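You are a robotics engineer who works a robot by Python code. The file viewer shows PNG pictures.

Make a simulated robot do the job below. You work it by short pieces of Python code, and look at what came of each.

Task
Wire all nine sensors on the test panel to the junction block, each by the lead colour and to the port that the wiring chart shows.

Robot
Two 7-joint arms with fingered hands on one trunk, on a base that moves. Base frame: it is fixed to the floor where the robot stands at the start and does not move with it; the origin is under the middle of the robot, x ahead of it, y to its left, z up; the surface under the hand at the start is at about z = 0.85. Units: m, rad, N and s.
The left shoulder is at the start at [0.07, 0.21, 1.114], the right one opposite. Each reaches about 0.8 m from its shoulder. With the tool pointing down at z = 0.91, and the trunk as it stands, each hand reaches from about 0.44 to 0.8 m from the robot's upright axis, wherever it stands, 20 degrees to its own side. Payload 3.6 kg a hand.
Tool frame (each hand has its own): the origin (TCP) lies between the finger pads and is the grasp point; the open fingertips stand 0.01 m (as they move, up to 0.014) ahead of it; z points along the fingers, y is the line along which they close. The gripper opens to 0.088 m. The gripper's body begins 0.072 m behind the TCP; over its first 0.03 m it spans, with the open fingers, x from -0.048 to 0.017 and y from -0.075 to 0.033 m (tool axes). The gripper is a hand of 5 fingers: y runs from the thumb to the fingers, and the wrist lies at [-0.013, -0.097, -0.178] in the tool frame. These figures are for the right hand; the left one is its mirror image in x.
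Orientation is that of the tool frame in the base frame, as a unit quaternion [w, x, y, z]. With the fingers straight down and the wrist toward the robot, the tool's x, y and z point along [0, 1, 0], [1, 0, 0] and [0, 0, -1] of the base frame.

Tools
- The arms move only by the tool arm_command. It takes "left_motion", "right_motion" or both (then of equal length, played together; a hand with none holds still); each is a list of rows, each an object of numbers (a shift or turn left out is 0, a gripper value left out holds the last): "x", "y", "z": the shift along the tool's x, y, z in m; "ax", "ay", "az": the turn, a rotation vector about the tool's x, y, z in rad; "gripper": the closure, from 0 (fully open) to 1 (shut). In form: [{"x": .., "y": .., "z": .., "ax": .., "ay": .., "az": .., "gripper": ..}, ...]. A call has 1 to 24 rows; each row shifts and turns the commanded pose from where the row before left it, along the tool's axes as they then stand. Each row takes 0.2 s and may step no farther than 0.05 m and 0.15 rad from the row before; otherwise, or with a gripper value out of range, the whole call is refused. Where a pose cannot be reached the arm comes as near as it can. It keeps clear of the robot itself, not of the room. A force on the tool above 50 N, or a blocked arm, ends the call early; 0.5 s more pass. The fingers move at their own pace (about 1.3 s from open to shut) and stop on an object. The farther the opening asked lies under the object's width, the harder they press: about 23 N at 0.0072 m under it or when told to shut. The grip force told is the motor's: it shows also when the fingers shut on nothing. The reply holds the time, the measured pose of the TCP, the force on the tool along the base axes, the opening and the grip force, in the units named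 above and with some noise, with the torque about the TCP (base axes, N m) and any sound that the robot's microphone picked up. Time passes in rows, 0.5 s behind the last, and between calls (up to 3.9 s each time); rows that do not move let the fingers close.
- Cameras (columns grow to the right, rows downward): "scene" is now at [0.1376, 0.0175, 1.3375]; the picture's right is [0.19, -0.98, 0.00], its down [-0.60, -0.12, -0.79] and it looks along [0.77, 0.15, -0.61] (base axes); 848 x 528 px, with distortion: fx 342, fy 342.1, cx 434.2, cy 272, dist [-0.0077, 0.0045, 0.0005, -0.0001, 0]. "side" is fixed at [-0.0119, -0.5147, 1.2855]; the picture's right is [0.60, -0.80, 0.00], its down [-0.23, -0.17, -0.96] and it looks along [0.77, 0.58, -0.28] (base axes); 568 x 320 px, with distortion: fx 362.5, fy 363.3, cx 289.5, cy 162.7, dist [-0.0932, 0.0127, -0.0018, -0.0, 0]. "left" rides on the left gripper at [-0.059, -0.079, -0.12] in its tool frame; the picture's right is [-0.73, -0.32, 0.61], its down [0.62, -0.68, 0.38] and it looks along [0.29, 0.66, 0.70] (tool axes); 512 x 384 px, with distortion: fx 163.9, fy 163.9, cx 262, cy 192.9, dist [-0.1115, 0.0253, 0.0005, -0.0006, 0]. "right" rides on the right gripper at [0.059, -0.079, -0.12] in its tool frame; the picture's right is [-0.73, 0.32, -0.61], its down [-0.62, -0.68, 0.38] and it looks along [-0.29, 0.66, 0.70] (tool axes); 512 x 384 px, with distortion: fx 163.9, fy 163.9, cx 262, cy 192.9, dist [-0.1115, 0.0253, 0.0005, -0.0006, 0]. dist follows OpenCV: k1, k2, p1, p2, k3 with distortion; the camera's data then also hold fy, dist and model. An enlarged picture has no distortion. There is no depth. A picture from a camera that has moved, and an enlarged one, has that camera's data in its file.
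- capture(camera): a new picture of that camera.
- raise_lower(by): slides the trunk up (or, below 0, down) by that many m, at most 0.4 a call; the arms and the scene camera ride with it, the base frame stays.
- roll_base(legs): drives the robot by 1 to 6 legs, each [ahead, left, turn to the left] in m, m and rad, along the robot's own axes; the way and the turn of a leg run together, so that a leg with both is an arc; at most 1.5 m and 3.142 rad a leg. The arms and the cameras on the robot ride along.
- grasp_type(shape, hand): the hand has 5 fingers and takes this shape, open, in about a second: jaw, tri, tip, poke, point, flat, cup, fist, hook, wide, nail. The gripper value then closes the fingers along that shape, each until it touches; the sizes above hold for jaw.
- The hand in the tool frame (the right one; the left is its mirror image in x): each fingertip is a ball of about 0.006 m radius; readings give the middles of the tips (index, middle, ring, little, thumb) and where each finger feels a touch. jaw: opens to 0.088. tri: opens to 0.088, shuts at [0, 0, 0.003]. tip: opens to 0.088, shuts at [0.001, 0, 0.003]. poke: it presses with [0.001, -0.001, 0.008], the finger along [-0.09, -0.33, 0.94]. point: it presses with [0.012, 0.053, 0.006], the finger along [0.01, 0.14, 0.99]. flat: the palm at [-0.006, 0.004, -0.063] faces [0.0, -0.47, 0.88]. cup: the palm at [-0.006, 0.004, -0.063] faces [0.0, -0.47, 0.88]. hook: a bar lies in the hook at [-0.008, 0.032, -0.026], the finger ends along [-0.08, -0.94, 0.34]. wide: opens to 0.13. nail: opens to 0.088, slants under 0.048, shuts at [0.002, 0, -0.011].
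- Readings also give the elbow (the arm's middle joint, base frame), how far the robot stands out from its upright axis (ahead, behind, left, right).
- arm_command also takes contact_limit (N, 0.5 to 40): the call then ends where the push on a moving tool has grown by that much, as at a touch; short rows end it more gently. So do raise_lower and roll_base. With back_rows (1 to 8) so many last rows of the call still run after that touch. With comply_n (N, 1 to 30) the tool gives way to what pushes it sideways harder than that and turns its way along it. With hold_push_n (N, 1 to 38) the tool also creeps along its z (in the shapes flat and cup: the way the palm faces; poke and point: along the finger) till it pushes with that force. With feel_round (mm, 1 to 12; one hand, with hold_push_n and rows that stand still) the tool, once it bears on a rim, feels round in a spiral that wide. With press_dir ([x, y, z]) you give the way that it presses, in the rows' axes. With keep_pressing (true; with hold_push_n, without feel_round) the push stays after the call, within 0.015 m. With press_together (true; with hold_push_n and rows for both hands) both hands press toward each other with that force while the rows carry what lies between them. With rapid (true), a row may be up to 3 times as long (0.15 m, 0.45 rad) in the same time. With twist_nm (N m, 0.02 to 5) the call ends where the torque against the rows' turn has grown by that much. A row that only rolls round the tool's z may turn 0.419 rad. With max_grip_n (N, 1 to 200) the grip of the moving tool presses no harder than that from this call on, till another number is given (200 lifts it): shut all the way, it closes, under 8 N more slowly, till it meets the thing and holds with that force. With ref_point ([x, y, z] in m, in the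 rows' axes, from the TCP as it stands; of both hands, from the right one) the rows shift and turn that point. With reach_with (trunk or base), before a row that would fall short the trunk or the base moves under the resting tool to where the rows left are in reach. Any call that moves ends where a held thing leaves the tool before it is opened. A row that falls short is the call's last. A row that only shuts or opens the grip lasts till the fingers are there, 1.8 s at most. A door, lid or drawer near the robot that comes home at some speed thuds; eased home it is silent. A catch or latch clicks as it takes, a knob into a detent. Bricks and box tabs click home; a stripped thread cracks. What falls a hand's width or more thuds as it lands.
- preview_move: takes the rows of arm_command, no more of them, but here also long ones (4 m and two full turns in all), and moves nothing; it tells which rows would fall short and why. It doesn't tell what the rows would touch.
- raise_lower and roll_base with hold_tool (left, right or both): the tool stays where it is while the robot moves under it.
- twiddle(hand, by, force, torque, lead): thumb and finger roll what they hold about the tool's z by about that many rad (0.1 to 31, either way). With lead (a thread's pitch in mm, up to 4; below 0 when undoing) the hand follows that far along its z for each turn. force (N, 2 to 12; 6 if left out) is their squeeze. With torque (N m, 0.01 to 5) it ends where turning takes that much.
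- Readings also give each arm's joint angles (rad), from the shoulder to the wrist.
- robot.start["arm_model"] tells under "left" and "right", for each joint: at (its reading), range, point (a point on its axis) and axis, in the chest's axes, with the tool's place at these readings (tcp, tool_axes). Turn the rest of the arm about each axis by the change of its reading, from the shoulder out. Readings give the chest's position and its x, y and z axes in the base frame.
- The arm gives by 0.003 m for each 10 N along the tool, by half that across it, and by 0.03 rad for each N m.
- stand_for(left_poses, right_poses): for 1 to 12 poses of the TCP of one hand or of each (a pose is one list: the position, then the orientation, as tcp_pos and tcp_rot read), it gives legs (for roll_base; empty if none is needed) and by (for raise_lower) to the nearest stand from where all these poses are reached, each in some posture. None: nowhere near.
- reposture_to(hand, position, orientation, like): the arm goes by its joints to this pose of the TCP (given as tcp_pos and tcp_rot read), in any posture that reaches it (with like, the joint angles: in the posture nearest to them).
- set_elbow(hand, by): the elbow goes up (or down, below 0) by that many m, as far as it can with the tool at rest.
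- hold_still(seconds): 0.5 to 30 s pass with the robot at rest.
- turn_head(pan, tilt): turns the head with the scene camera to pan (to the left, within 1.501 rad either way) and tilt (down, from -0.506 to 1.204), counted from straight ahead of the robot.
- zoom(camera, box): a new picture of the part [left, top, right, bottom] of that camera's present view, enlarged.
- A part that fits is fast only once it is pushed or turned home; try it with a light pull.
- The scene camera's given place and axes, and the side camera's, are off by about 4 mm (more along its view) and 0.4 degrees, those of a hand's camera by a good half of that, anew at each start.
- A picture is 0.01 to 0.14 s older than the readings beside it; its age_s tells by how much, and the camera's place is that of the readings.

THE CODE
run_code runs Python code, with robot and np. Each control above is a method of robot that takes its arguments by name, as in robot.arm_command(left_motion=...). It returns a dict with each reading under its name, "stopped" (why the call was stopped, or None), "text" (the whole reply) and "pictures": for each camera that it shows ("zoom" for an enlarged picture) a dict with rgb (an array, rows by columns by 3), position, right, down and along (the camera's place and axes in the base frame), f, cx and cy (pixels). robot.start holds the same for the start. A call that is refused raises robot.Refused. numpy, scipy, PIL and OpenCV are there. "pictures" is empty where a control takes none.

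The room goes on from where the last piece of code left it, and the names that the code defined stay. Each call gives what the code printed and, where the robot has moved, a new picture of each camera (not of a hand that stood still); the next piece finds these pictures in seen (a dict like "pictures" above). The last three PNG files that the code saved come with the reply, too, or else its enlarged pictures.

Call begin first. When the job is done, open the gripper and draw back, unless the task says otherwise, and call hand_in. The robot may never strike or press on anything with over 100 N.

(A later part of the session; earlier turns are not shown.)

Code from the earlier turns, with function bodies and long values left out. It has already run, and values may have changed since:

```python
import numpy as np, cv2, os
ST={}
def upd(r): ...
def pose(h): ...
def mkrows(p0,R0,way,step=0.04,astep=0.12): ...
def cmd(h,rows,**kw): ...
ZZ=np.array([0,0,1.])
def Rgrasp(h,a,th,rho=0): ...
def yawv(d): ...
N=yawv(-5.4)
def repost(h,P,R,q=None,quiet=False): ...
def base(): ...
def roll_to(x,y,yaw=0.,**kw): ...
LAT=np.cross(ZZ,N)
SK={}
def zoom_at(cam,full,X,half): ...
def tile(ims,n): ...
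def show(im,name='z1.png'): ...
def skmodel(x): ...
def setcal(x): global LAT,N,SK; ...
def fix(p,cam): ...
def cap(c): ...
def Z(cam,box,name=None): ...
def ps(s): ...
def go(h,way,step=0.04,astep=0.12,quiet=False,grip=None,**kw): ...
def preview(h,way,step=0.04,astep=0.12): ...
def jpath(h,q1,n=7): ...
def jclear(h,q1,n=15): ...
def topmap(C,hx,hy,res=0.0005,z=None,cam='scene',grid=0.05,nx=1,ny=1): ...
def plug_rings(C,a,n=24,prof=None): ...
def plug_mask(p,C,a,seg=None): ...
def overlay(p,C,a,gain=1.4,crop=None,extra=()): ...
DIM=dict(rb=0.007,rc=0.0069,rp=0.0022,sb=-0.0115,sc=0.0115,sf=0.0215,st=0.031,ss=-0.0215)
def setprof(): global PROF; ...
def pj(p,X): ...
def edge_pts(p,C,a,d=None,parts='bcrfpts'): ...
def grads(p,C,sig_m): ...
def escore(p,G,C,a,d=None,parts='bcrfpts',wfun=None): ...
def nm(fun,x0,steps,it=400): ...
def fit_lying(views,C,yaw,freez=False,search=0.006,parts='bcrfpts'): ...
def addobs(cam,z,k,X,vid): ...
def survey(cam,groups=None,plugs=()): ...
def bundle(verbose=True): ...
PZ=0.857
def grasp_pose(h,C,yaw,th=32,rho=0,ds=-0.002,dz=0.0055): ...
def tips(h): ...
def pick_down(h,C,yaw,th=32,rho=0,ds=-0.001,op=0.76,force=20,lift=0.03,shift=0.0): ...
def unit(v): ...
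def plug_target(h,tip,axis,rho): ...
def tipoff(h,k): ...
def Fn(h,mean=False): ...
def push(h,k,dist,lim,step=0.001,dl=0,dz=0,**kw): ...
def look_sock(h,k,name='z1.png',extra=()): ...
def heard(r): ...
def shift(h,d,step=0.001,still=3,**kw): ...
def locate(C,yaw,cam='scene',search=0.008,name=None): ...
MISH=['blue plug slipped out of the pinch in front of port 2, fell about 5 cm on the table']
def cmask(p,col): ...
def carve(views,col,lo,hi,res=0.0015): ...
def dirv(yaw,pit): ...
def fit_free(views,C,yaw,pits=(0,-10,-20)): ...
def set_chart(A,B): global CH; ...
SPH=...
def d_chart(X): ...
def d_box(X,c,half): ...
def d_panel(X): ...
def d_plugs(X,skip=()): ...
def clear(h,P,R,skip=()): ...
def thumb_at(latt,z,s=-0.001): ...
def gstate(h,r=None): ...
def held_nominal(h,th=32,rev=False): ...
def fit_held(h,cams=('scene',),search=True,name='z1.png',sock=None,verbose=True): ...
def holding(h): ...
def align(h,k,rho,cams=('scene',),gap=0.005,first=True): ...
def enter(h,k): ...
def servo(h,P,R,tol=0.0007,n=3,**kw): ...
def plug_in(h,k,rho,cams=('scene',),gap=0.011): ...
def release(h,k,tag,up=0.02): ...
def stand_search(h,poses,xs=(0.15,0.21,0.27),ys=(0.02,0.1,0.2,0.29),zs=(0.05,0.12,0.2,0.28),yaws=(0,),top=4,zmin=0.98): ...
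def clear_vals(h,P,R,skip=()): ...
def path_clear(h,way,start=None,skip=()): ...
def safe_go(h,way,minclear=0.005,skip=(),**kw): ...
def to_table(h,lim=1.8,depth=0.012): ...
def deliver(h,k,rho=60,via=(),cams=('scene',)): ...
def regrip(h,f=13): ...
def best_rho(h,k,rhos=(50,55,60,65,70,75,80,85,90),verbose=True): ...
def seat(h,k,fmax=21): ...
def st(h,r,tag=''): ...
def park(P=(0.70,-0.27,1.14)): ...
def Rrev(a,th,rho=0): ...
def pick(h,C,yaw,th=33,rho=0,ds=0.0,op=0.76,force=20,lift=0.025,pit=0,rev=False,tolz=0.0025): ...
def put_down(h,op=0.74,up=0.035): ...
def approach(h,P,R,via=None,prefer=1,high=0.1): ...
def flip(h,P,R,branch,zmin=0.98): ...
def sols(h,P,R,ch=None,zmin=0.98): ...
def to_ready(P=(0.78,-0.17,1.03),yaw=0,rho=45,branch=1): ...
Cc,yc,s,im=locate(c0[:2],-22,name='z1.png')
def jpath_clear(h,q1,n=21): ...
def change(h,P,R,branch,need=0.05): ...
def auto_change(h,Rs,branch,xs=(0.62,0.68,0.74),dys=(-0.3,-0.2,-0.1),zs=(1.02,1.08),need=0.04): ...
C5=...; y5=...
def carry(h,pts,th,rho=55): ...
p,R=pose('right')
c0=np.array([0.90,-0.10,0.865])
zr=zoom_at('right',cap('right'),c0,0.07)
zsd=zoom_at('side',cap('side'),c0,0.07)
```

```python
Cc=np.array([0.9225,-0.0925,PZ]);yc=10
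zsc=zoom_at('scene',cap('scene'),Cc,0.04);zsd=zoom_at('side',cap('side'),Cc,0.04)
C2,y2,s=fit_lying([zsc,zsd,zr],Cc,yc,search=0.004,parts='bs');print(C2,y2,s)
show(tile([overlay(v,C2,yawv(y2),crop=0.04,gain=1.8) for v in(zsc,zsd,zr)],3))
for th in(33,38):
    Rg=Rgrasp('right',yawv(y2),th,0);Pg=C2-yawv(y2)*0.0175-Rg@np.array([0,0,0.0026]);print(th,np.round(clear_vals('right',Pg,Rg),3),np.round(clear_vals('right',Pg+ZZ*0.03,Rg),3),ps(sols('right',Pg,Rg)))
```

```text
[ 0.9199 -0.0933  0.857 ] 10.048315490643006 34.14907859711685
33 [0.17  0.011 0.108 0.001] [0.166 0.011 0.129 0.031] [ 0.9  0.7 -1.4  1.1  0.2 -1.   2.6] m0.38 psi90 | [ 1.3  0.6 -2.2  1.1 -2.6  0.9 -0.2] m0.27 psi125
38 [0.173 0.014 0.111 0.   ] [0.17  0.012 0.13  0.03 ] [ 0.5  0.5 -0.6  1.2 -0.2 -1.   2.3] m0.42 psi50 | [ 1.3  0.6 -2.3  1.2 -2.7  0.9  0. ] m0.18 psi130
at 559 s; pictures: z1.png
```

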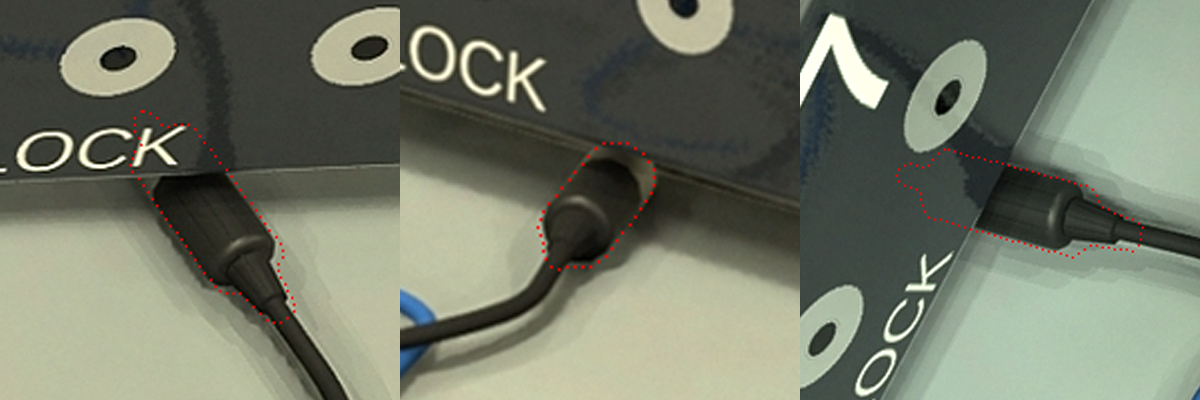

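```python
import inspect
print(pose('right'))
print(base())
```

```text
(array([ 0.7007, -0.1525,  1.1404]), array([[ 0.9659,  0.1183,  0.2302],
       [-0.1825, -0.3195,  0.9298],
       [ 0.1836, -0.9402, -0.287 ]]))
[0.2717 0.2664 0.003 ]
at 559 s; pictures: none, as the robot has not moved
```

```python
print(DIM)
im=topmap([0.75,-0.05],0.22,0.25,res=0.0005,nx=2,ny=2);show(im,'z1.png')
```

```text
{'rb': 0.007, 'rc': 0.0069, 'rp': 0.0022, 'sb': -0.0115, 'sc': 0.0115, 'sf': 0.0215, 'st': 0.031, 'ss': -0.0215}
at 559 s; pictures: z1.png
```

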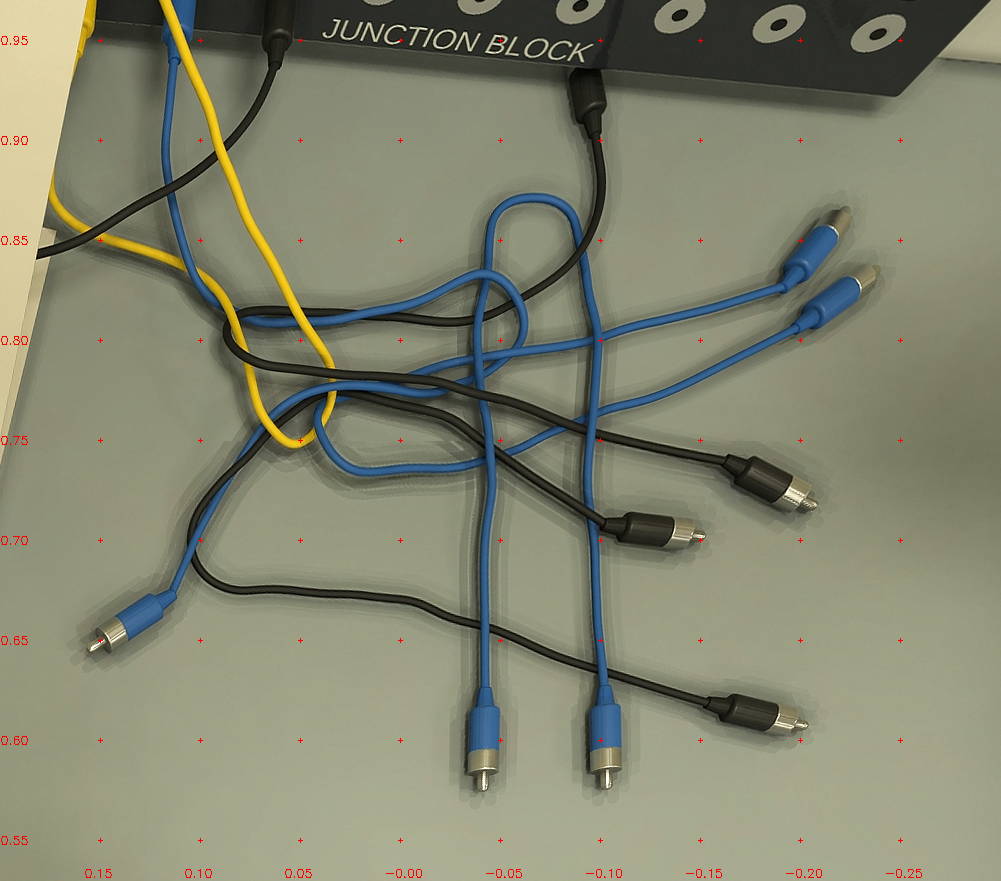

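```python
print(C2,y2,SPH)
a=yawv(y2)
for th in (30,33,38,43):
  for ds in (-0.012,-0.015,-0.0175):
    Rg=Rgrasp('right',a,th,0);Pg=C2+a*ds-Rg@np.array([0,0,0.0026])
    print(th,ds,clear('right',Pg,Rg),'|',clear('right',Pg+ZZ*0.04,Rg),'|',ps(sols('right',Pg,Rg)))
```

```text
[ 0.9199 -0.0933  0.857 ] 10.048315490643006 [((0.064, -0.088, -0.129), 0.02), ((0.045, -0.075, -0.128), 0.01), ((0.025, -0.07, -0.125), 0.012), ((-0.013, -0.097, -0.178), 0.045), ((-0.013, -0.064, -0.134), 0.04), ((-0.013, -0.03, -0.095), 0.04), ((-0.013, 0.0, -0.065), 0.033), ((0, -0.03, -0.04), 0.014), ((0.005, 0.033, -0.03), 0.011), ((-0.01, 0.033, -0.03), 0.011), ((-0.035, 0.02, -0.035), 0.014)]
30 -0.012 chart 0.167(3) panel 0.005(8) plugs 0.105(0) table 0.008(10) | chart 0.162(3) panel 0.005(8) plugs 0.129(5) table 0.048(10) | [ 1.   0.7 -1.6  1.1  0.4 -1.   2.6] m0.39 psi95 | [ 1.3  0.6 -2.2  1.1 -2.5  0.9 -0.3] m0.36 psi125
30 -0.015 chart 0.167(3) panel 0.007(8) plugs 0.106(0) table 0.008(10) | chart 0.162(3) panel 0.007(8) plugs 0.130(7) table 0.048(10) | [ 1.   0.7 -1.6  1.1  0.4 -1.   2.6] m0.38 psi95 | [ 1.3  0.6 -2.2  1.1 -2.5  0.9 -0.3] m0.36 psi125
30 -0.0175 chart 0.168(3) panel 0.010(8) plugs 0.106(0) table 0.008(10) | chart 0.163(3) panel 0.010(8) plugs 0.131(7) table 0.048(10) | [ 1.   0.7 -1.6  1.1  0.4 -1.   2.6] m0.38 psi95 | [ 1.3  0.6 -2.2  1.1 -2.5  0.9 -0.3] m0.35 psi125
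33 -0.012 chart 0.169(3) panel 0.006(8) plugs 0.106(0) table 0.005(10) | chart 0.164(3) panel 0.006(8) plugs 0.130(5) table 0.045(10) | [ 0.9  0.7 -1.5  1.1  0.3 -1.   2.6] m0.39 psi90 | [ 1.3  0.6 -2.2  1.1 -2.6  0.9 -0.2] m0.29 psi125
33 -0.015 chart 0.169(3) panel 0.009(8) plugs 0.107(0) table 0.005(10) | chart 0.164(3) panel 0.009(8) plugs 0.131(7) table 0.045(10) | [ 0.9  0.7 -1.4  1.1  0.2 -1.   2.6] m0.39 psi90 | [ 1.3  0.6 -2.2  1.1 -2.6  0.9 -0.2] m0.28 psi125
33 -0.0175 chart 0.170(3) panel 0.011(8) plugs 0.108(0) table 0.005(10) | chart 0.165(3) panel 0.011(8) plugs 0.131(7) table 0.045(10) | [ 0.9  0.7 -1.4  1.1  0.2 -1.   2.6] m0.38 psi90 | [ 1.3  0.6 -2.2  1.1 -2.6  0.9 -0.2] m0.27 psi125
38 -0.012 chart 0.172(3) panel 0.009(8) plugs 0.109(0) table 0.001(10) | chart 0.167(3) panel 0.009(8) plugs 0.130(7) table 0.041(10) | [ 0.5  0.5 -0.6  1.1 -0.2 -1.   2.3] m0.43 psi50 | [ 1.3  0.6 -2.3  1.1 -2.7  0.9  0. ] m0.19 psi130
38 -0.015 chart 0.173(3) panel 0.011(8) plugs 0.110(0) table 0.001(10) | chart 0.168(3) panel 0.011(8) plugs 0.131(7) table 0.041(10) | [ 0.5  0.5 -0.6  1.1 -0.2 -1.   2.3] m0.43 psi50 | [ 1.3  0.6 -2.3  1.1 -2.7  0.9  0. ] m0.19 psi130
38 -0.0175 chart 0.173(3) panel 0.014(8) plugs 0.111(0) table 0.001(10) | chart 0.169(3) panel 0.014(8) plugs 0.132(7) table 0.041(10) | [ 0.5  0.5 -0.6  1.2 -0.2 -1.   2.3] m0.42 psi50 | [ 1.3  0.6 -2.3  1.2 -2.7  0.9  0. ] m0.18 psi130
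43 -0.012 chart 0.175(3) panel 0.011(8) plugs 0.111(0) table -0.003(10) | chart 0.171(3) panel 0.011(8) plugs 0.131(7) table 0.037(10) | [ 0.5  0.5 -0.6  1.1 -0.3 -0.9  2.4] m0.50 psi50 | [ 1.3  0.6 -2.4  1.1 -2.8  0.9  0.2] m0.10 psi135
43 -0.015 chart 0.176(3) panel 0.014(8) plugs 0.112(0) table -0.003(10) | chart 0.172(3) panel 0.014(8) plugs 0.132(7) table 0.037(10) | [ 0.5  0.5 -0.6  1.2 -0.3 -0.9  2.4] m0.49 psi50 | [ 1.3  0.6 -2.4  1.2 -2.8  0.9  0.2] m0.09 psi135
43 -0.0175 chart 0.176(3) panel 0.016(8) plugs 0.113(0) table -0.003(10) | chart 0.173(3) panel 0.016(8) plugs 0.132(7) table 0.037(10) | [ 0.5  0.6 -0.7  1.2 -0.2 -0.9  2.4] m0.48 psi55 | [ 1.3  0.6 -2.4  1.2 -2.8  0.9  0.2] m0.09 psi135
at 559 s; pictures: none, as the robot has not moved
```

```python
h='right';a=yawv(y2);Rg=Rgrasp(h,a,33,0);Pg=C2+a*(-0.018)-Rg@np.array([0,0,0.0026])
r=safe_go(h,[(Pg+ZZ*0.1-N*0.05,Rg),(Pg+ZZ*0.035-N*0.01,Rg)],quiet=False)
print(ST['right_joint angles'])
if r and r['ok']:
    zs=[zoom_at(c,cap(c),C2,0.05) for c in ('right','scene')]
    show(tile([overlay(z,C2,a,crop=0.06) for z in zs],2),'z1.png')
```

```text
t=562.6 stopped=None
 right pos [ 0.8887 -0.0981  0.8918] F [-0.8, 0.0, -0.8] T [-0.02, -0.02, 0.02] w 0.0244 g 0.0 q [ 1.31  0.73 -2.1   1.32 -2.65  1.01 -0.23] elb [ 0.58 -0.13  1.23]
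 EX: right joints allow a turn about the tool's z of: [1.92, -0.349]
  err 0.0040 m 0.003 rad
[1.312, 0.733, -2.103, 1.316, -2.649, 1.014, -0.227]
at 563 s; pictures: scene, right, side, z1.png
```

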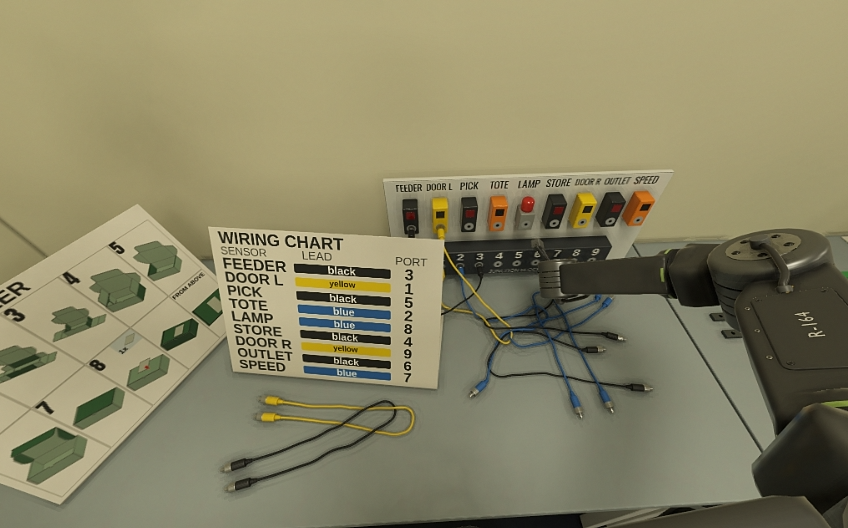

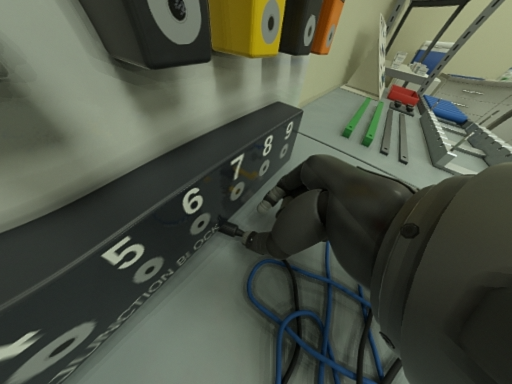

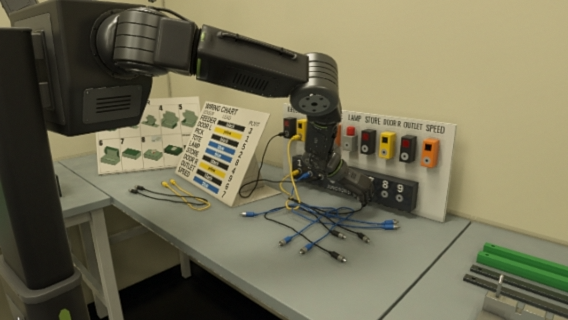

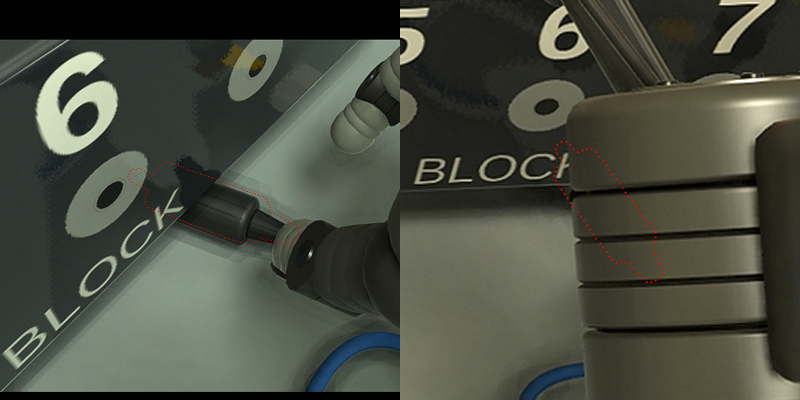

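```python
C=C2+a*(-0.018)
r=go(h,[(Pg+ZZ*0.018,Rg)],quiet=True,grip=0.78,step=0.01,contact_limit=3)
r=servo(h,Pg+ZZ*0.013,Rg,contact_limit=3,n=2);print(r['stopped'],r.get('right_touch'))
p,R=pose(h);r=cmd(h,mkrows(p,R,[(Pg+ZZ*0.003,Rg)],0.004),contact_limit=3);print(r['stopped'],r.get('right_touch'))
for i in range(4):
    m=tips(h)[[0,4]].mean(0)-C
    if m[2]<0.0004: break
    p,R=pose(h);r=cmd(h,mkrows(p,R,[(np.r_[Pg[:2],p[2]-m[2]-0.0006],Rg)],0.001),contact_limit=2.5)
    if r['stopped'] and (tips(h)[[0,4],2].min()<0.8577 or i>0): break
t=tips(h)[[0,4]];m=t.mean(0)-C;print('down: tips z',t[:,2],'mid-plug mm',np.round(1000*np.array([m@a,m@np.cross(ZZ,a),m[2]]),1),'F',ST[h+'_force'],'touch',r.get(h+'_touch'))
zs=[zoom_at(c,cap(c),C2,0.05) for c in ('right',)]
show(tile([overlay(z,C2,a,crop=0.06) for z in zs],1),'z1.png')
```

```text
None None
None None
down: tips z [0.8582 0.8582] mid-plug mm [0.4 3.7 1.2] F [-0.2, -0.6, 3.2] touch [[-0.0043, 0.0172, 0.009], None, None, None, [-0.0045, -0.0219, 0.0103]]
at 569 s; pictures: scene, right, side, z1.png
```

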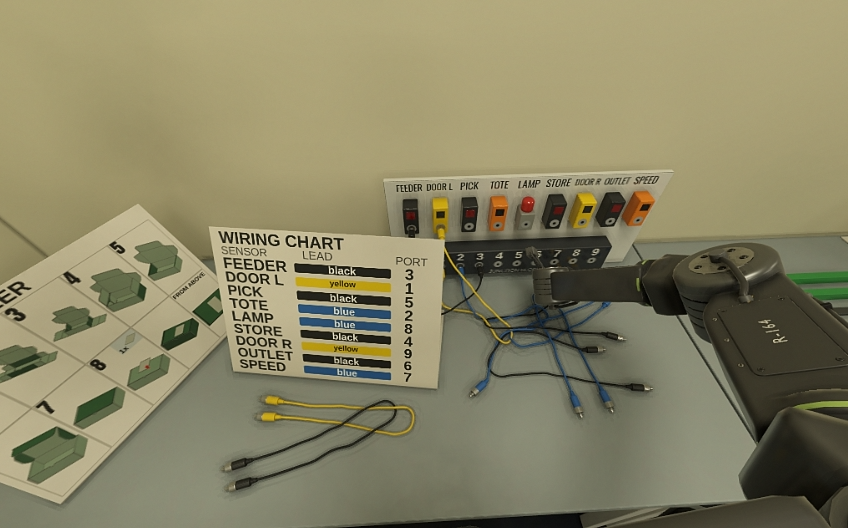

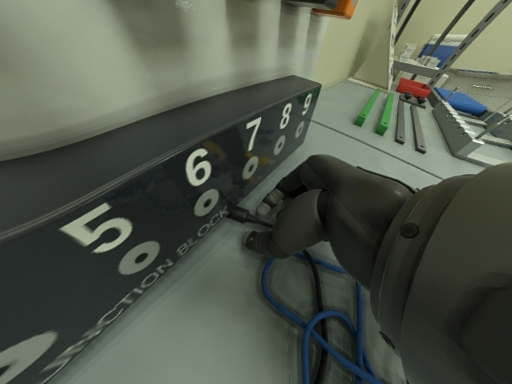

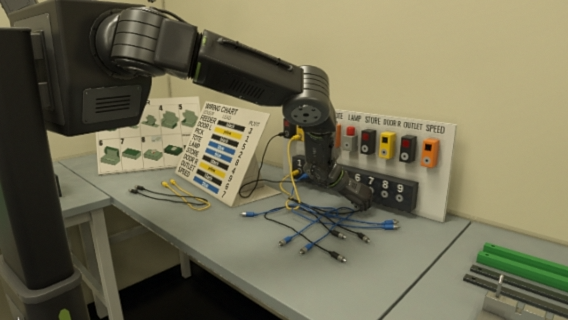

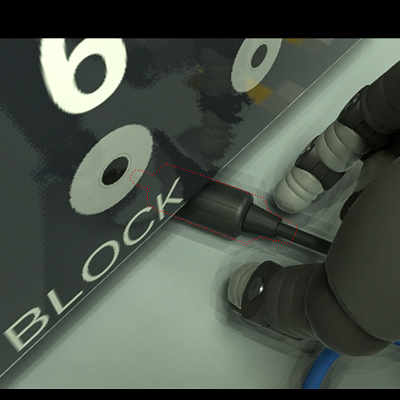

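```python
shift(h,ZZ*0.0006,still=0)
r=cmd(h,[{'gripper':1.0},{},{}],max_grip_n=6);gstate(h,r)
z0=overlay(zoom_at('right',cap('right'),C2,0.05),C2,a,crop=0.06)
p,R=pose(h)
r=go(h,[(p+np.array([-0.016,-0.003,0.001]),R),(p+np.array([-0.032,-0.010,0.002]),R)],step=0.004,contact_limit=4);gstate(h,r)
Cn=C2+np.array([-0.032,-0.010,0])
z1=overlay(zoom_at('right',cap('right'),Cn,0.05),Cn,a,crop=0.06)
show(tile([z0,z1],2),'z1.png')
```

```text
w 0.0008 g 3.3 F [0.6, -0.3, 1.8] tips [[0.0015, 0.0061, 0.0044], [-0.0065, -0.0029, -0.043], [0.0009, -0.0096, 0.0039]] touch [[0.0017, 0.0026, 0.0044], None, [0.0016, -0.0061, 0.005]]
t=574.1 stopped=None
 right pos [ 0.8699 -0.1059  0.8622] F [0.1, 0.3, -1.3] T [0.02, 0.01, -0.01] w 0.0007 g 2.9 q [ 1.24  0.75 -2.1   1.31 -2.73  0.98 -0.16] elb [ 0.56 -0.13  1.21]
 EX: right joints allow a turn about the tool's z of: [1.92, -0.175]
  err 0.0009 m 0.000 rad
w 0.0007 g 2.9 F [0.1, 0.3, -1.3] tips [[0.0015, 0.0061, 0.0044], [-0.0067, -0.0027, -0.0438], [-0.0003, -0.01, 0.003]] touch [[0.0016, 0.002, 0.0037], None, [0.0006, -0.0051, 0.0027]]
at 574 s; pictures: scene, right, side, z1.png
```

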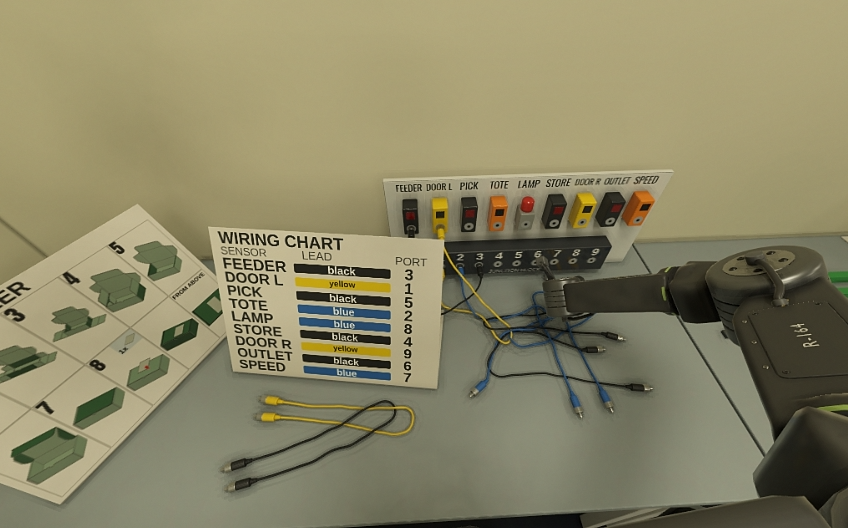

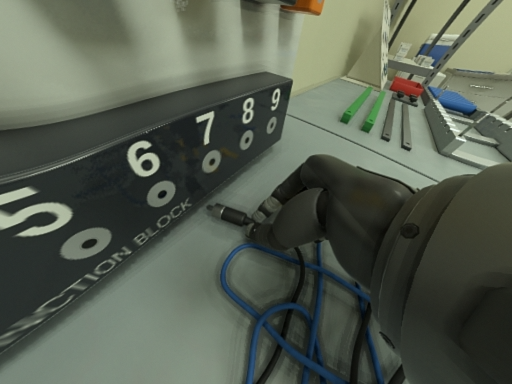

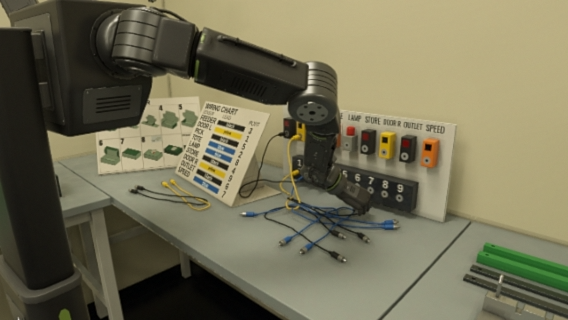

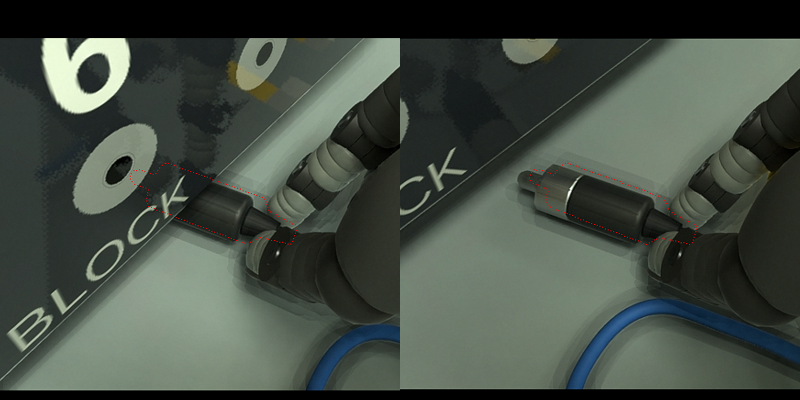

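```python
p,R=pose(h)
r=go(h,[(p+np.array([-0.012,-0.008,0.0]),R)],step=0.004,contact_limit=4,quiet=True)
cmd(h,[{'gripper':0.76},{},{}])
p,R=pose(h);r=go(h,[(p+ZZ*0.035,R)],step=0.012,quiet=True)
Cn=C2+np.array([-0.044,-0.018,0])
C3,y3,s,im=locate(Cn,y2,cam='right',search=0.012)
show(im,'z1.png')
```

```text
plug right [ 0.8864 -0.1246] yaw -8.3 score 30
at 578 s; pictures: scene, right, side, z1.png
```

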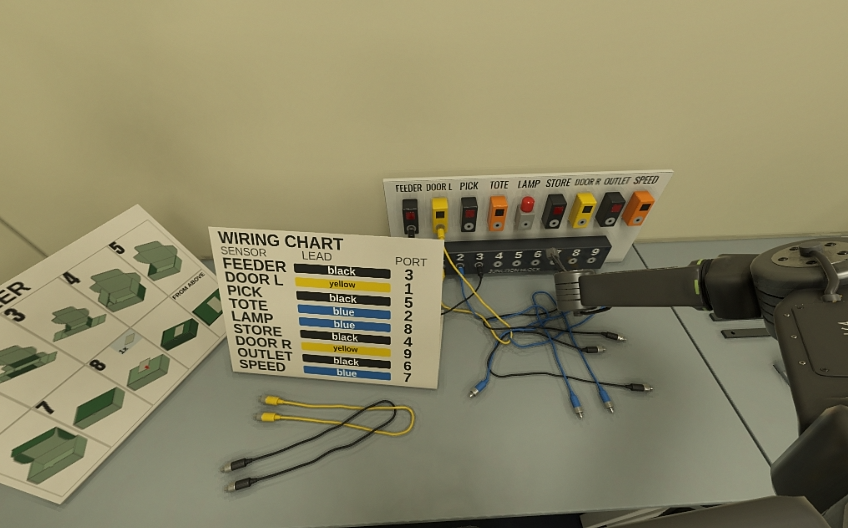

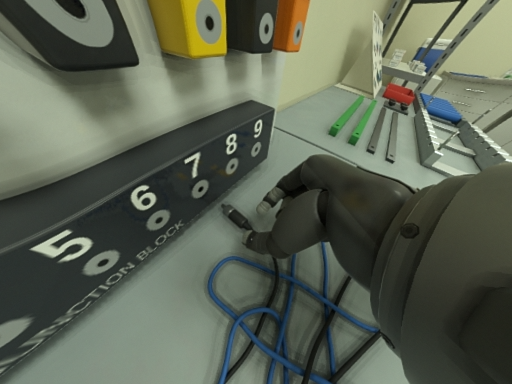

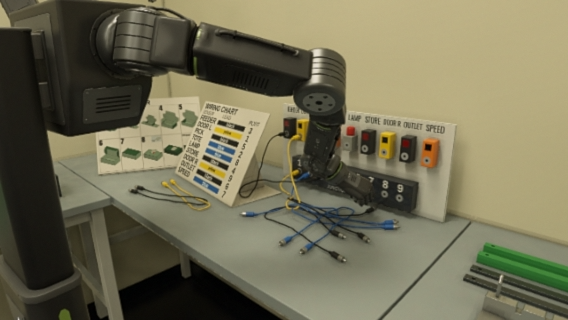

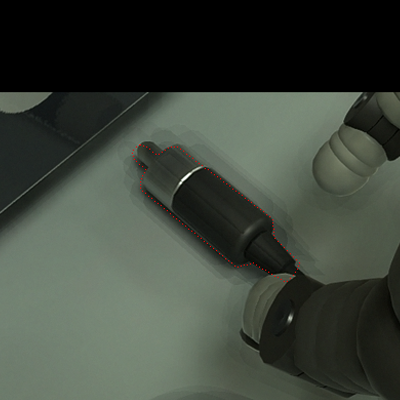

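```python
for yw in (-8.3,0,5):
  for th in (30,33):
    Rg=Rgrasp('right',yawv(yw),th,0);Pg=C3-Rg@np.array([0,0,0.0026])
    print(yw,th,clear('right',Pg,Rg),'|',ps(sols('right',Pg,Rg)),'|',preview(h,[(Pg+ZZ*0.03,Rg),(Pg,Rg)])[:90])
held_nominal(h,31)
print(best_rho(h,'4'))
for rho in (55,60,65):
    P,R=plug_target(h,SK['4']+N*0.013,N,rho);print(rho,ps(sols(h,P,R)))
```

```text
-8.3 30 chart 0.164(3) panel 0.023(0) plugs 0.113(3) table 0.008(10) | [ 1.   0.6 -1.7  1.   0.5 -1.2  2.8] m0.21 psi100 | [ 1.3  0.5 -2.2  1.  -2.3  1.1 -0.2] m0.35 psi125 | every row is in reach
right fingertips at the last pose, as now bent (base frame): [[0.884
-8.3 33 chart 0.163(3) panel 0.030(0) plugs 0.114(3) table 0.005(10) | [ 1.   0.6 -1.6  1.   0.4 -1.2  2.8] m0.19 psi95 | [ 1.3  0.6 -2.2  1.  -2.4  1.1 -0.1] m0.34 psi125 | every row is in reach
right fingertips at the last pose, as now bent (base frame): [[0.885
0 30 chart 0.177(3) panel 0.029(8) plugs 0.125(0) table 0.008(10) | [ 1.   0.7 -1.7  1.1  0.4 -1.1  2.7] m0.28 psi100 | [ 1.3  0.6 -2.2  1.1 -2.4  1.  -0.2] m0.37 psi125 | every row is in reach
right fingertips at the last pose, as now bent (base frame): [[0.887
0 33 chart 0.177(3) panel 0.031(8) plugs 0.125(0) table 0.005(10) | [ 0.9  0.7 -1.4  1.1  0.3 -1.1  2.7] m0.28 psi90 | [ 1.3  0.6 -2.2  1.1 -2.5  1.  -0.1] m0.35 psi125 | every row is in reach
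right fingertips at the last pose, as now bent (base frame): [[0.887
5 30 chart 0.186(3) panel 0.026(8) plugs 0.126(0) table 0.008(10) | [ 0.9  0.7 -1.5  1.1  0.3 -1.1  2.6] m0.34 psi95 | [ 1.3  0.6 -2.2  1.1 -2.5  0.9 -0.2] m0.35 psi125 | every row is in reach
right fingertips at the last pose, as now bent (base frame): [[0.888
5 33 chart 0.187(3) panel 0.028(8) plugs 0.128(0) table 0.005(10) | [ 0.9  0.7 -1.4  1.2  0.2 -1.1  2.6] m0.34 psi90 | [ 1.3  0.7 -2.2  1.2 -2.6  0.9 -0.1] m0.28 psi125 | every row is in reach
right fingertips at the last pose, as now bent (base frame): [[0.888
[(50, [0.151, 0.014, 0.05]), (55, [0.165, 0.015, 0.052]), (60, [0.176, 0.015, 0.051]), (65, [0.184, 0.014, 0.05]), (70, [0.19, 0.014, 0.05]), (75, [0.195, 0.014, 0.049]), (80, [0.2, 0.014, 0.048]), (85, [0.203, 0.017, 0.047]), (90, [0.202, 0.018, 0.045])]
(np.float64(0.01834970889246197), 90)
55 [ 0.8  0.7 -1.   1.2  1.  -0.9  2.5] m0.52 psi70 | [ 1.2  0.7 -1.7  1.2 -1.8  0.6 -0.5] m0.80 psi100
60 [ 0.8  0.7 -1.1  1.2  1.2 -0.8  2.4] m0.58 psi75 | [ 1.1  0.7 -1.7  1.2 -1.7  0.6 -0.6] m0.86 psi100
65 [ 1.2  0.7 -1.9  1.1  1.8 -0.4  2.3] m0.68 psi110 | [ 1.1  0.8 -1.7  1.1 -1.5  0.5 -0.8] m0.87 psi100
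at 578 s; pictures: scene, side
```

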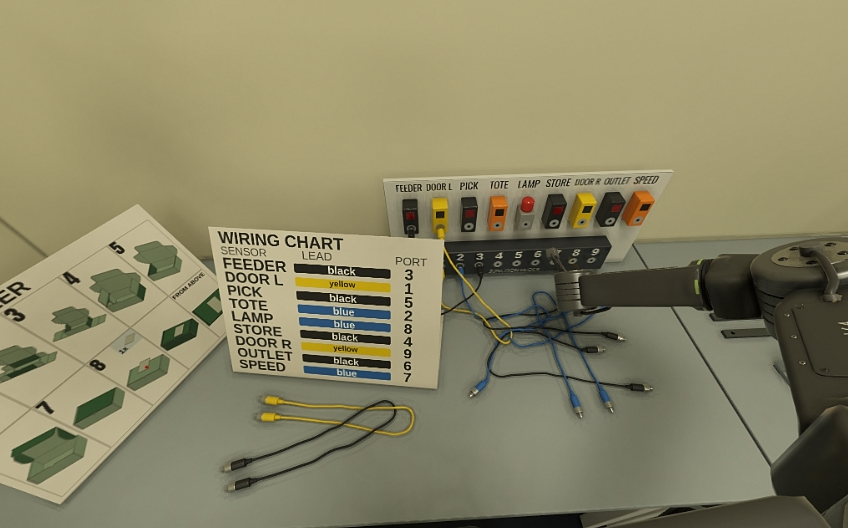

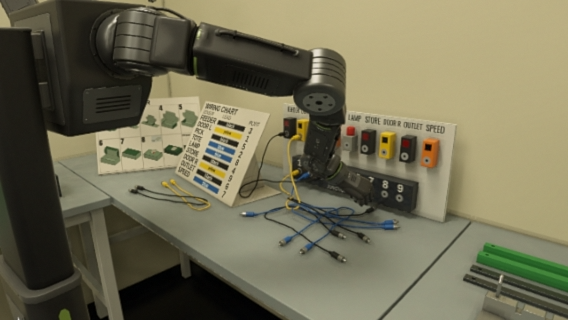

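```python
Rg=Rgrasp('right',yawv(y3),31,0);Pg=C3-Rg@np.array([0,0,0.0026])
r=safe_go(h,[(Pg+ZZ*0.032,Rg)],quiet=True)
ok=pick(h,C3,y3,th=31,force=8,lift=0)
print(ok)
if ok:
    p,R=pose(h);r=go(h,[(p-N*0.012+ZZ*0.003,R),(p-N*0.018+ZZ*0.03,R)],step=0.008,quiet=True);gstate(h,r)
    o=fit_held(h,cams=())
```

```text
down: tips z [0.858  0.8574] mid-plug mm (along,lat,z) [-0.6 -1.1  0.7] F [0.3, -0.1, 0.4] touch [None, None, None, None, [-0.0052, -0.019, 0.0102]]
w 0.0110 g 3.3 F [0.1, -0.4, 0.8] tips [[0.0005, 0.0119, 0.0028], [-0.0072, -0.0032, -0.0443], [-0.0007, -0.0113, 0.0022]] touch [[0.0012, 0.0064, 0.003], None, [-0.0004, -0.007, 0.0035]]
True
w 0.0091 g 3.2 F [0.0, 0.3, -0.2] tips [[-0.0001, 0.0121, 0.0035], [-0.0077, -0.0023, -0.0458], [-0.0007, -0.0113, 0.0022]] touch [[-0.0002, 0.0069, 0.0035], None, [0.0001, -0.0056, 0.0025]]
held c [-0.0004  0.0005  0.0033] tilt 26.8 side 1.0 scores [38.6] w 0.0088 g 3.3 F [-0.  -0.1  0.1]
at 588 s; pictures: scene, right, side, z1.png
```

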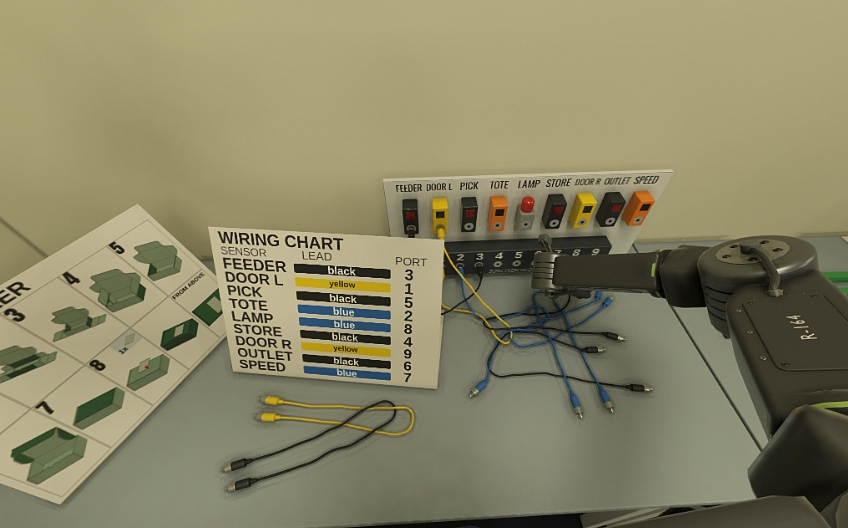

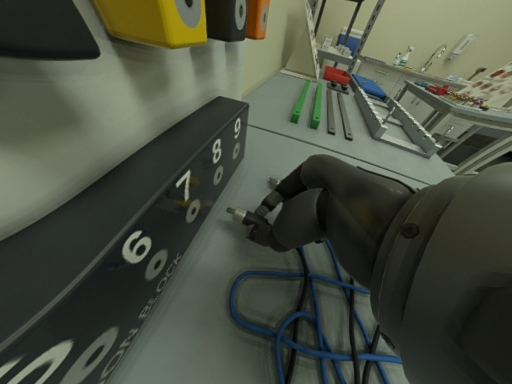

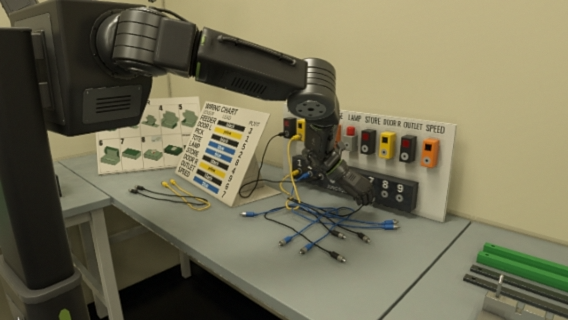

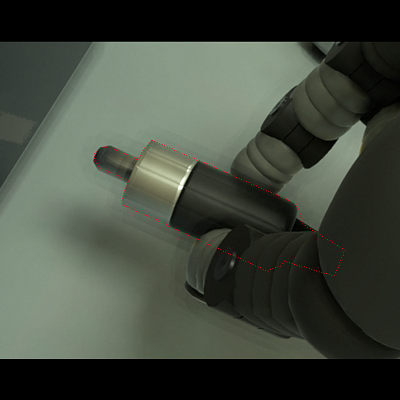

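```python
r=cmd(h,[{'gripper':1.0},{},{}],max_grip_n=11);gstate(h,r)
ok=carry(h,[((0.865,-0.07,0.90),0,0)],27,30) and carry(h,[((0.872,0.0,0.905),8,0),((0.882,0.04,0.908),5,0)],27,58)
print(ok)
o=fit_held(h,cams=('scene',),sock='4')
```

```text
w 0.0071 g 4.9 F [1.1, 0.8, -1.1] tips [[0.0001, 0.0107, 0.0032], [-0.0075, -0.002, -0.0469], [-0.0007, -0.0096, 0.0026]] touch [[0.0002, 0.0083, 0.0046], None, [0.0002, -0.006, 0.003]]
 [ 0.866 -0.07   0.9  ] F [0.3, 0.0, -0.1] w 0.0096 g 4.9  []
 [0.87  0.    0.906] F [0.4, -0.9, 0.7] w 0.0076 g 4.6  []
 [0.883 0.04  0.907] F [-0.1, -0.2, -0.1] w 0.0094 g 5.3  []
True
held c [-0.001   0.0014  0.0043] tilt 42.3 side -8.2 scores [41.4, 36.7] w 0.0094 g 4.7 F [ 0.4 -0.3 -0.1]
   tip-socket mm: along -22.4 lat 24.5 z -1.2; axis lat 26.5 up -0.9 deg; socket seen right(-0.8,0.8) scene(-0.1,-0.2)
at 596 s; pictures: scene, right, side, z1.png
```

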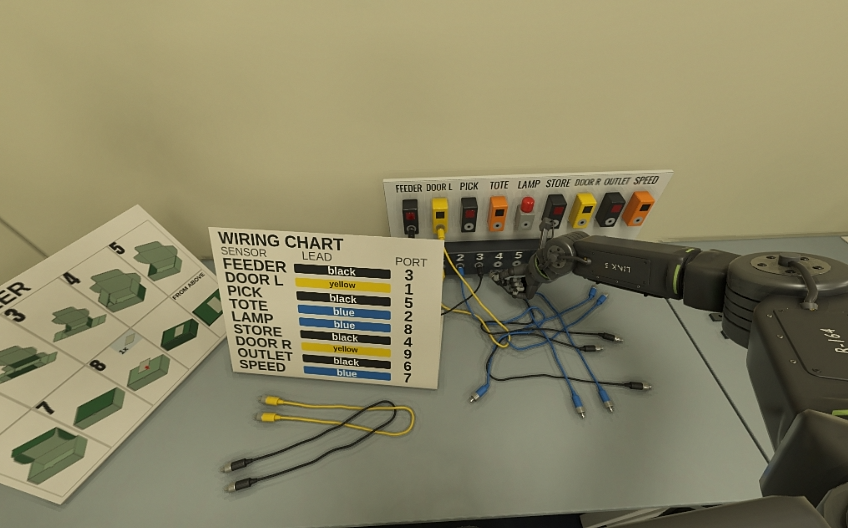

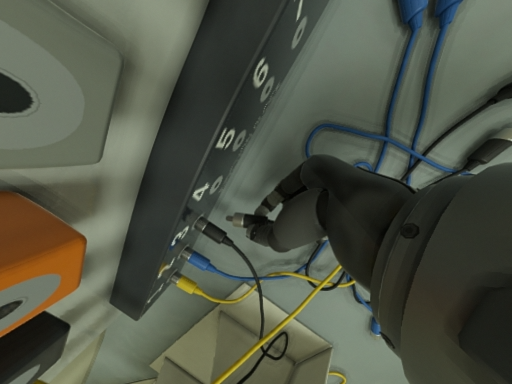

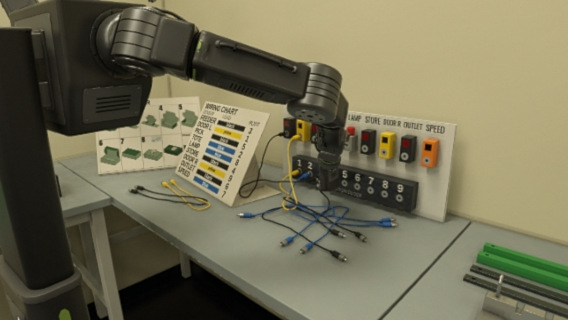

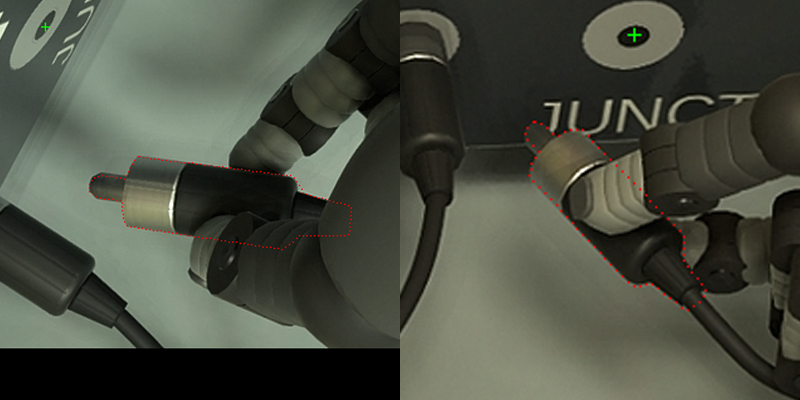

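```python
print(best_rho(h,'4',rhos=(55,60,65,70)))
for rho in (55,60,65):
    P,R=plug_target(h,SK['4']+N*0.013,N,rho);print(rho,ps(sols(h,P,R)))
ok=deliver(h,'4',60)
if ok: show(release(h,'4','K12'),'z2.png')
```

```text
[(55, [0.138, 0.029, 0.043]), (60, [0.152, 0.029, 0.042]), (65, [0.163, 0.029, 0.042]), (70, [0.171, 0.028, 0.041])]
(np.float64(0.028868441752466487), 55)
55 [ 0.6  0.5 -0.7  1.3  0.6 -1.1  2.7] m0.29 psi50 | [ 1.3  0.7 -1.8  1.3 -2.1  0.7  0.1] m0.72 psi105
60 [ 0.6  0.6 -0.6  1.3  0.7 -1.1  2.7] m0.33 psi50 | [ 1.2  0.8 -1.7  1.3 -2.   0.6 -0. ] m0.78 psi100
65 [ 0.6  0.6 -0.6  1.3  0.8 -1.   2.6] m0.38 psi50 | [ 1.1  0.8 -1.7  1.3 -1.9  0.6 -0.1] m0.86 psi100
held c [-0.0004  0.0012  0.0025] tilt 44.8 side -8.9 scores [42.4, 24.7] w 0.0094 g 5.0 F [ 0.  -0.1 -0. ]
   tip-socket mm: along -13.7 lat 1.3 z 0.8; axis lat 2.7 up -0.6 deg; socket seen right(0.2,0.3) scene(0.1,-0.3)
chart 0.145(3) panel 0.031(7) plugs 0.040(10) table 0.029(9)
  aimed [-3.6 -0.7 -1.2]
push: tip [ 0.0042 -0.0018 -0.0022] F [-2.  -1.3  0.1] w 0.0074 stopped in row 6 (right hand): the force on the tool changed by as much as was asked; the commanded pose now lies on the row's line, as far along as the tool got
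entered True
  seat [ 6.6 -1.1 -1. ] [-6.8 -1.6 -1.2] w 0.0066 g 21.2 []  
  seat [ 6.8 -1.2 -1.5] [-8.4 -1.  -1.2] w 0.0063 g 20.7 []  
  seat [ 7.8 -1.2 -1.7] [-12.4  -1.9  -0.6] w 0.0063 g 21.0 []  
  seat [ 9.5 -1.5 -1.5] [-15.7  -1.8  -0.6] w 0.0066 g 21.0 []  
  seat [12.  -2.2 -2.2] [-15.9  -3.   -0.4] w 0.0065 g 21.4 []  
  seat [14.2 -2.2 -1.6] [-16.6  -1.6  -0.5] w 0.0066 g 21.4 []  
  seat [17.7 -2.7 -1.3] [-16.   -3.5  -0.2] w 0.0064 g 21.1 []  
snap False
at 616 s; pictures: scene, right, side, z1.png, z2.png
```

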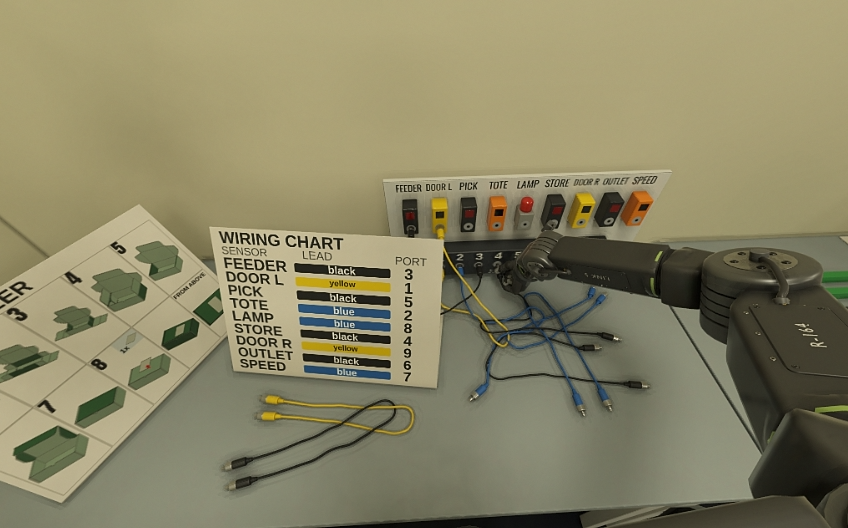

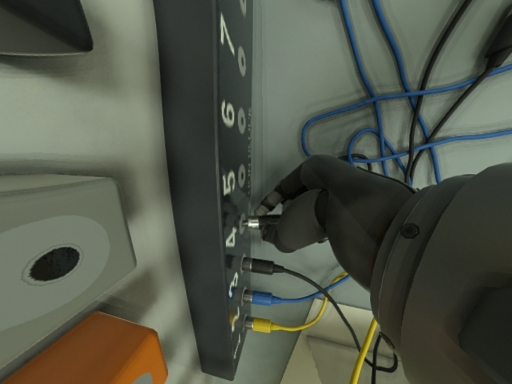

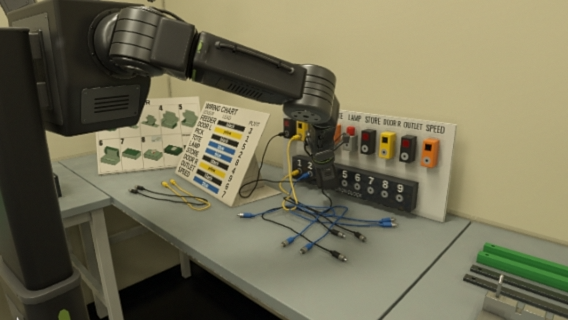

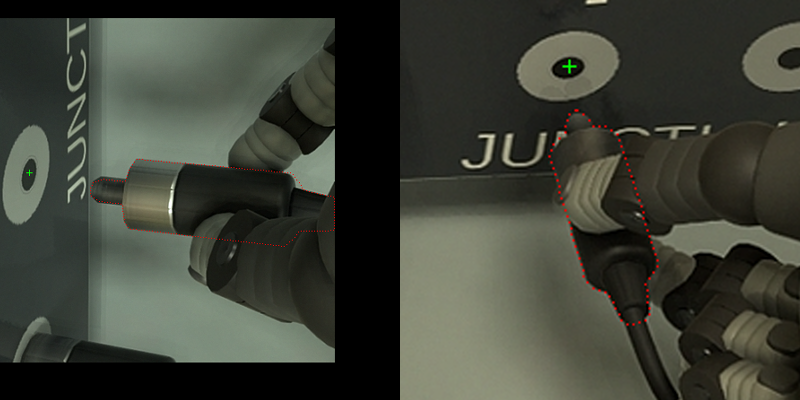

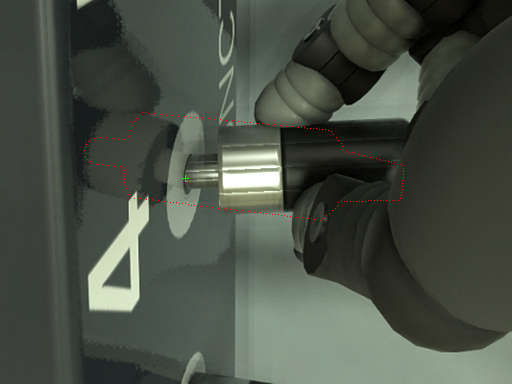

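```python
for i in range(5):
    F=Fn(h,True)
    if F[0]>-2: break
    shift(h,N*(-0.002 if F[0]<-7 else -0.001),step=0.001,still=2);print(Fn(h,True),ST['right_width'])
vs=[zoom_at(c,cap(c),SK['4']-N*0.02,0.03) for c in ('right','scene')]
Cf,yf,pf,s=fit_free(vs,SK['4']-N*0.027,-5.5,(-12,-6,0,6,12))
af=dirv(yf,pf);d=Cf+af*DIM['st']-SK['4'];print(Cf,yf,pf,s,'tip',np.round(1000*np.array([d@N,d@LAT,d[2]]),1))
show(tile([overlay(v,Cf,af,crop=0.04,extra=[SK['4']]) for v in vs],2),'z1.png')
t=tips(h)[[0,4]];print([(np.round(1000*np.array([(x-Cf)@af,(x-Cf)@LAT,(x-Cf)[2]]),1)) for x in t])
```

```text
[-12.4  -2.4  -0.5] 0.0064
[-10.7  -2.1  -1. ] 0.0065
[-7.  -2.6 -0.3] 0.0062
[-6.6 -3.1 -0.8] 0.0062
[-5.2 -3.2  1.2] 0.0061
[0.9065 0.0282 0.9011] -9.162790424866547 19.658809465421264 40.00313051649381 tip [ 2.8 -4.   6.5]
[array([ 8.2, -3.6, -8. ]), array([5.1, 7.7, 4.4])]
at 620 s; pictures: scene, side, z1.png
```

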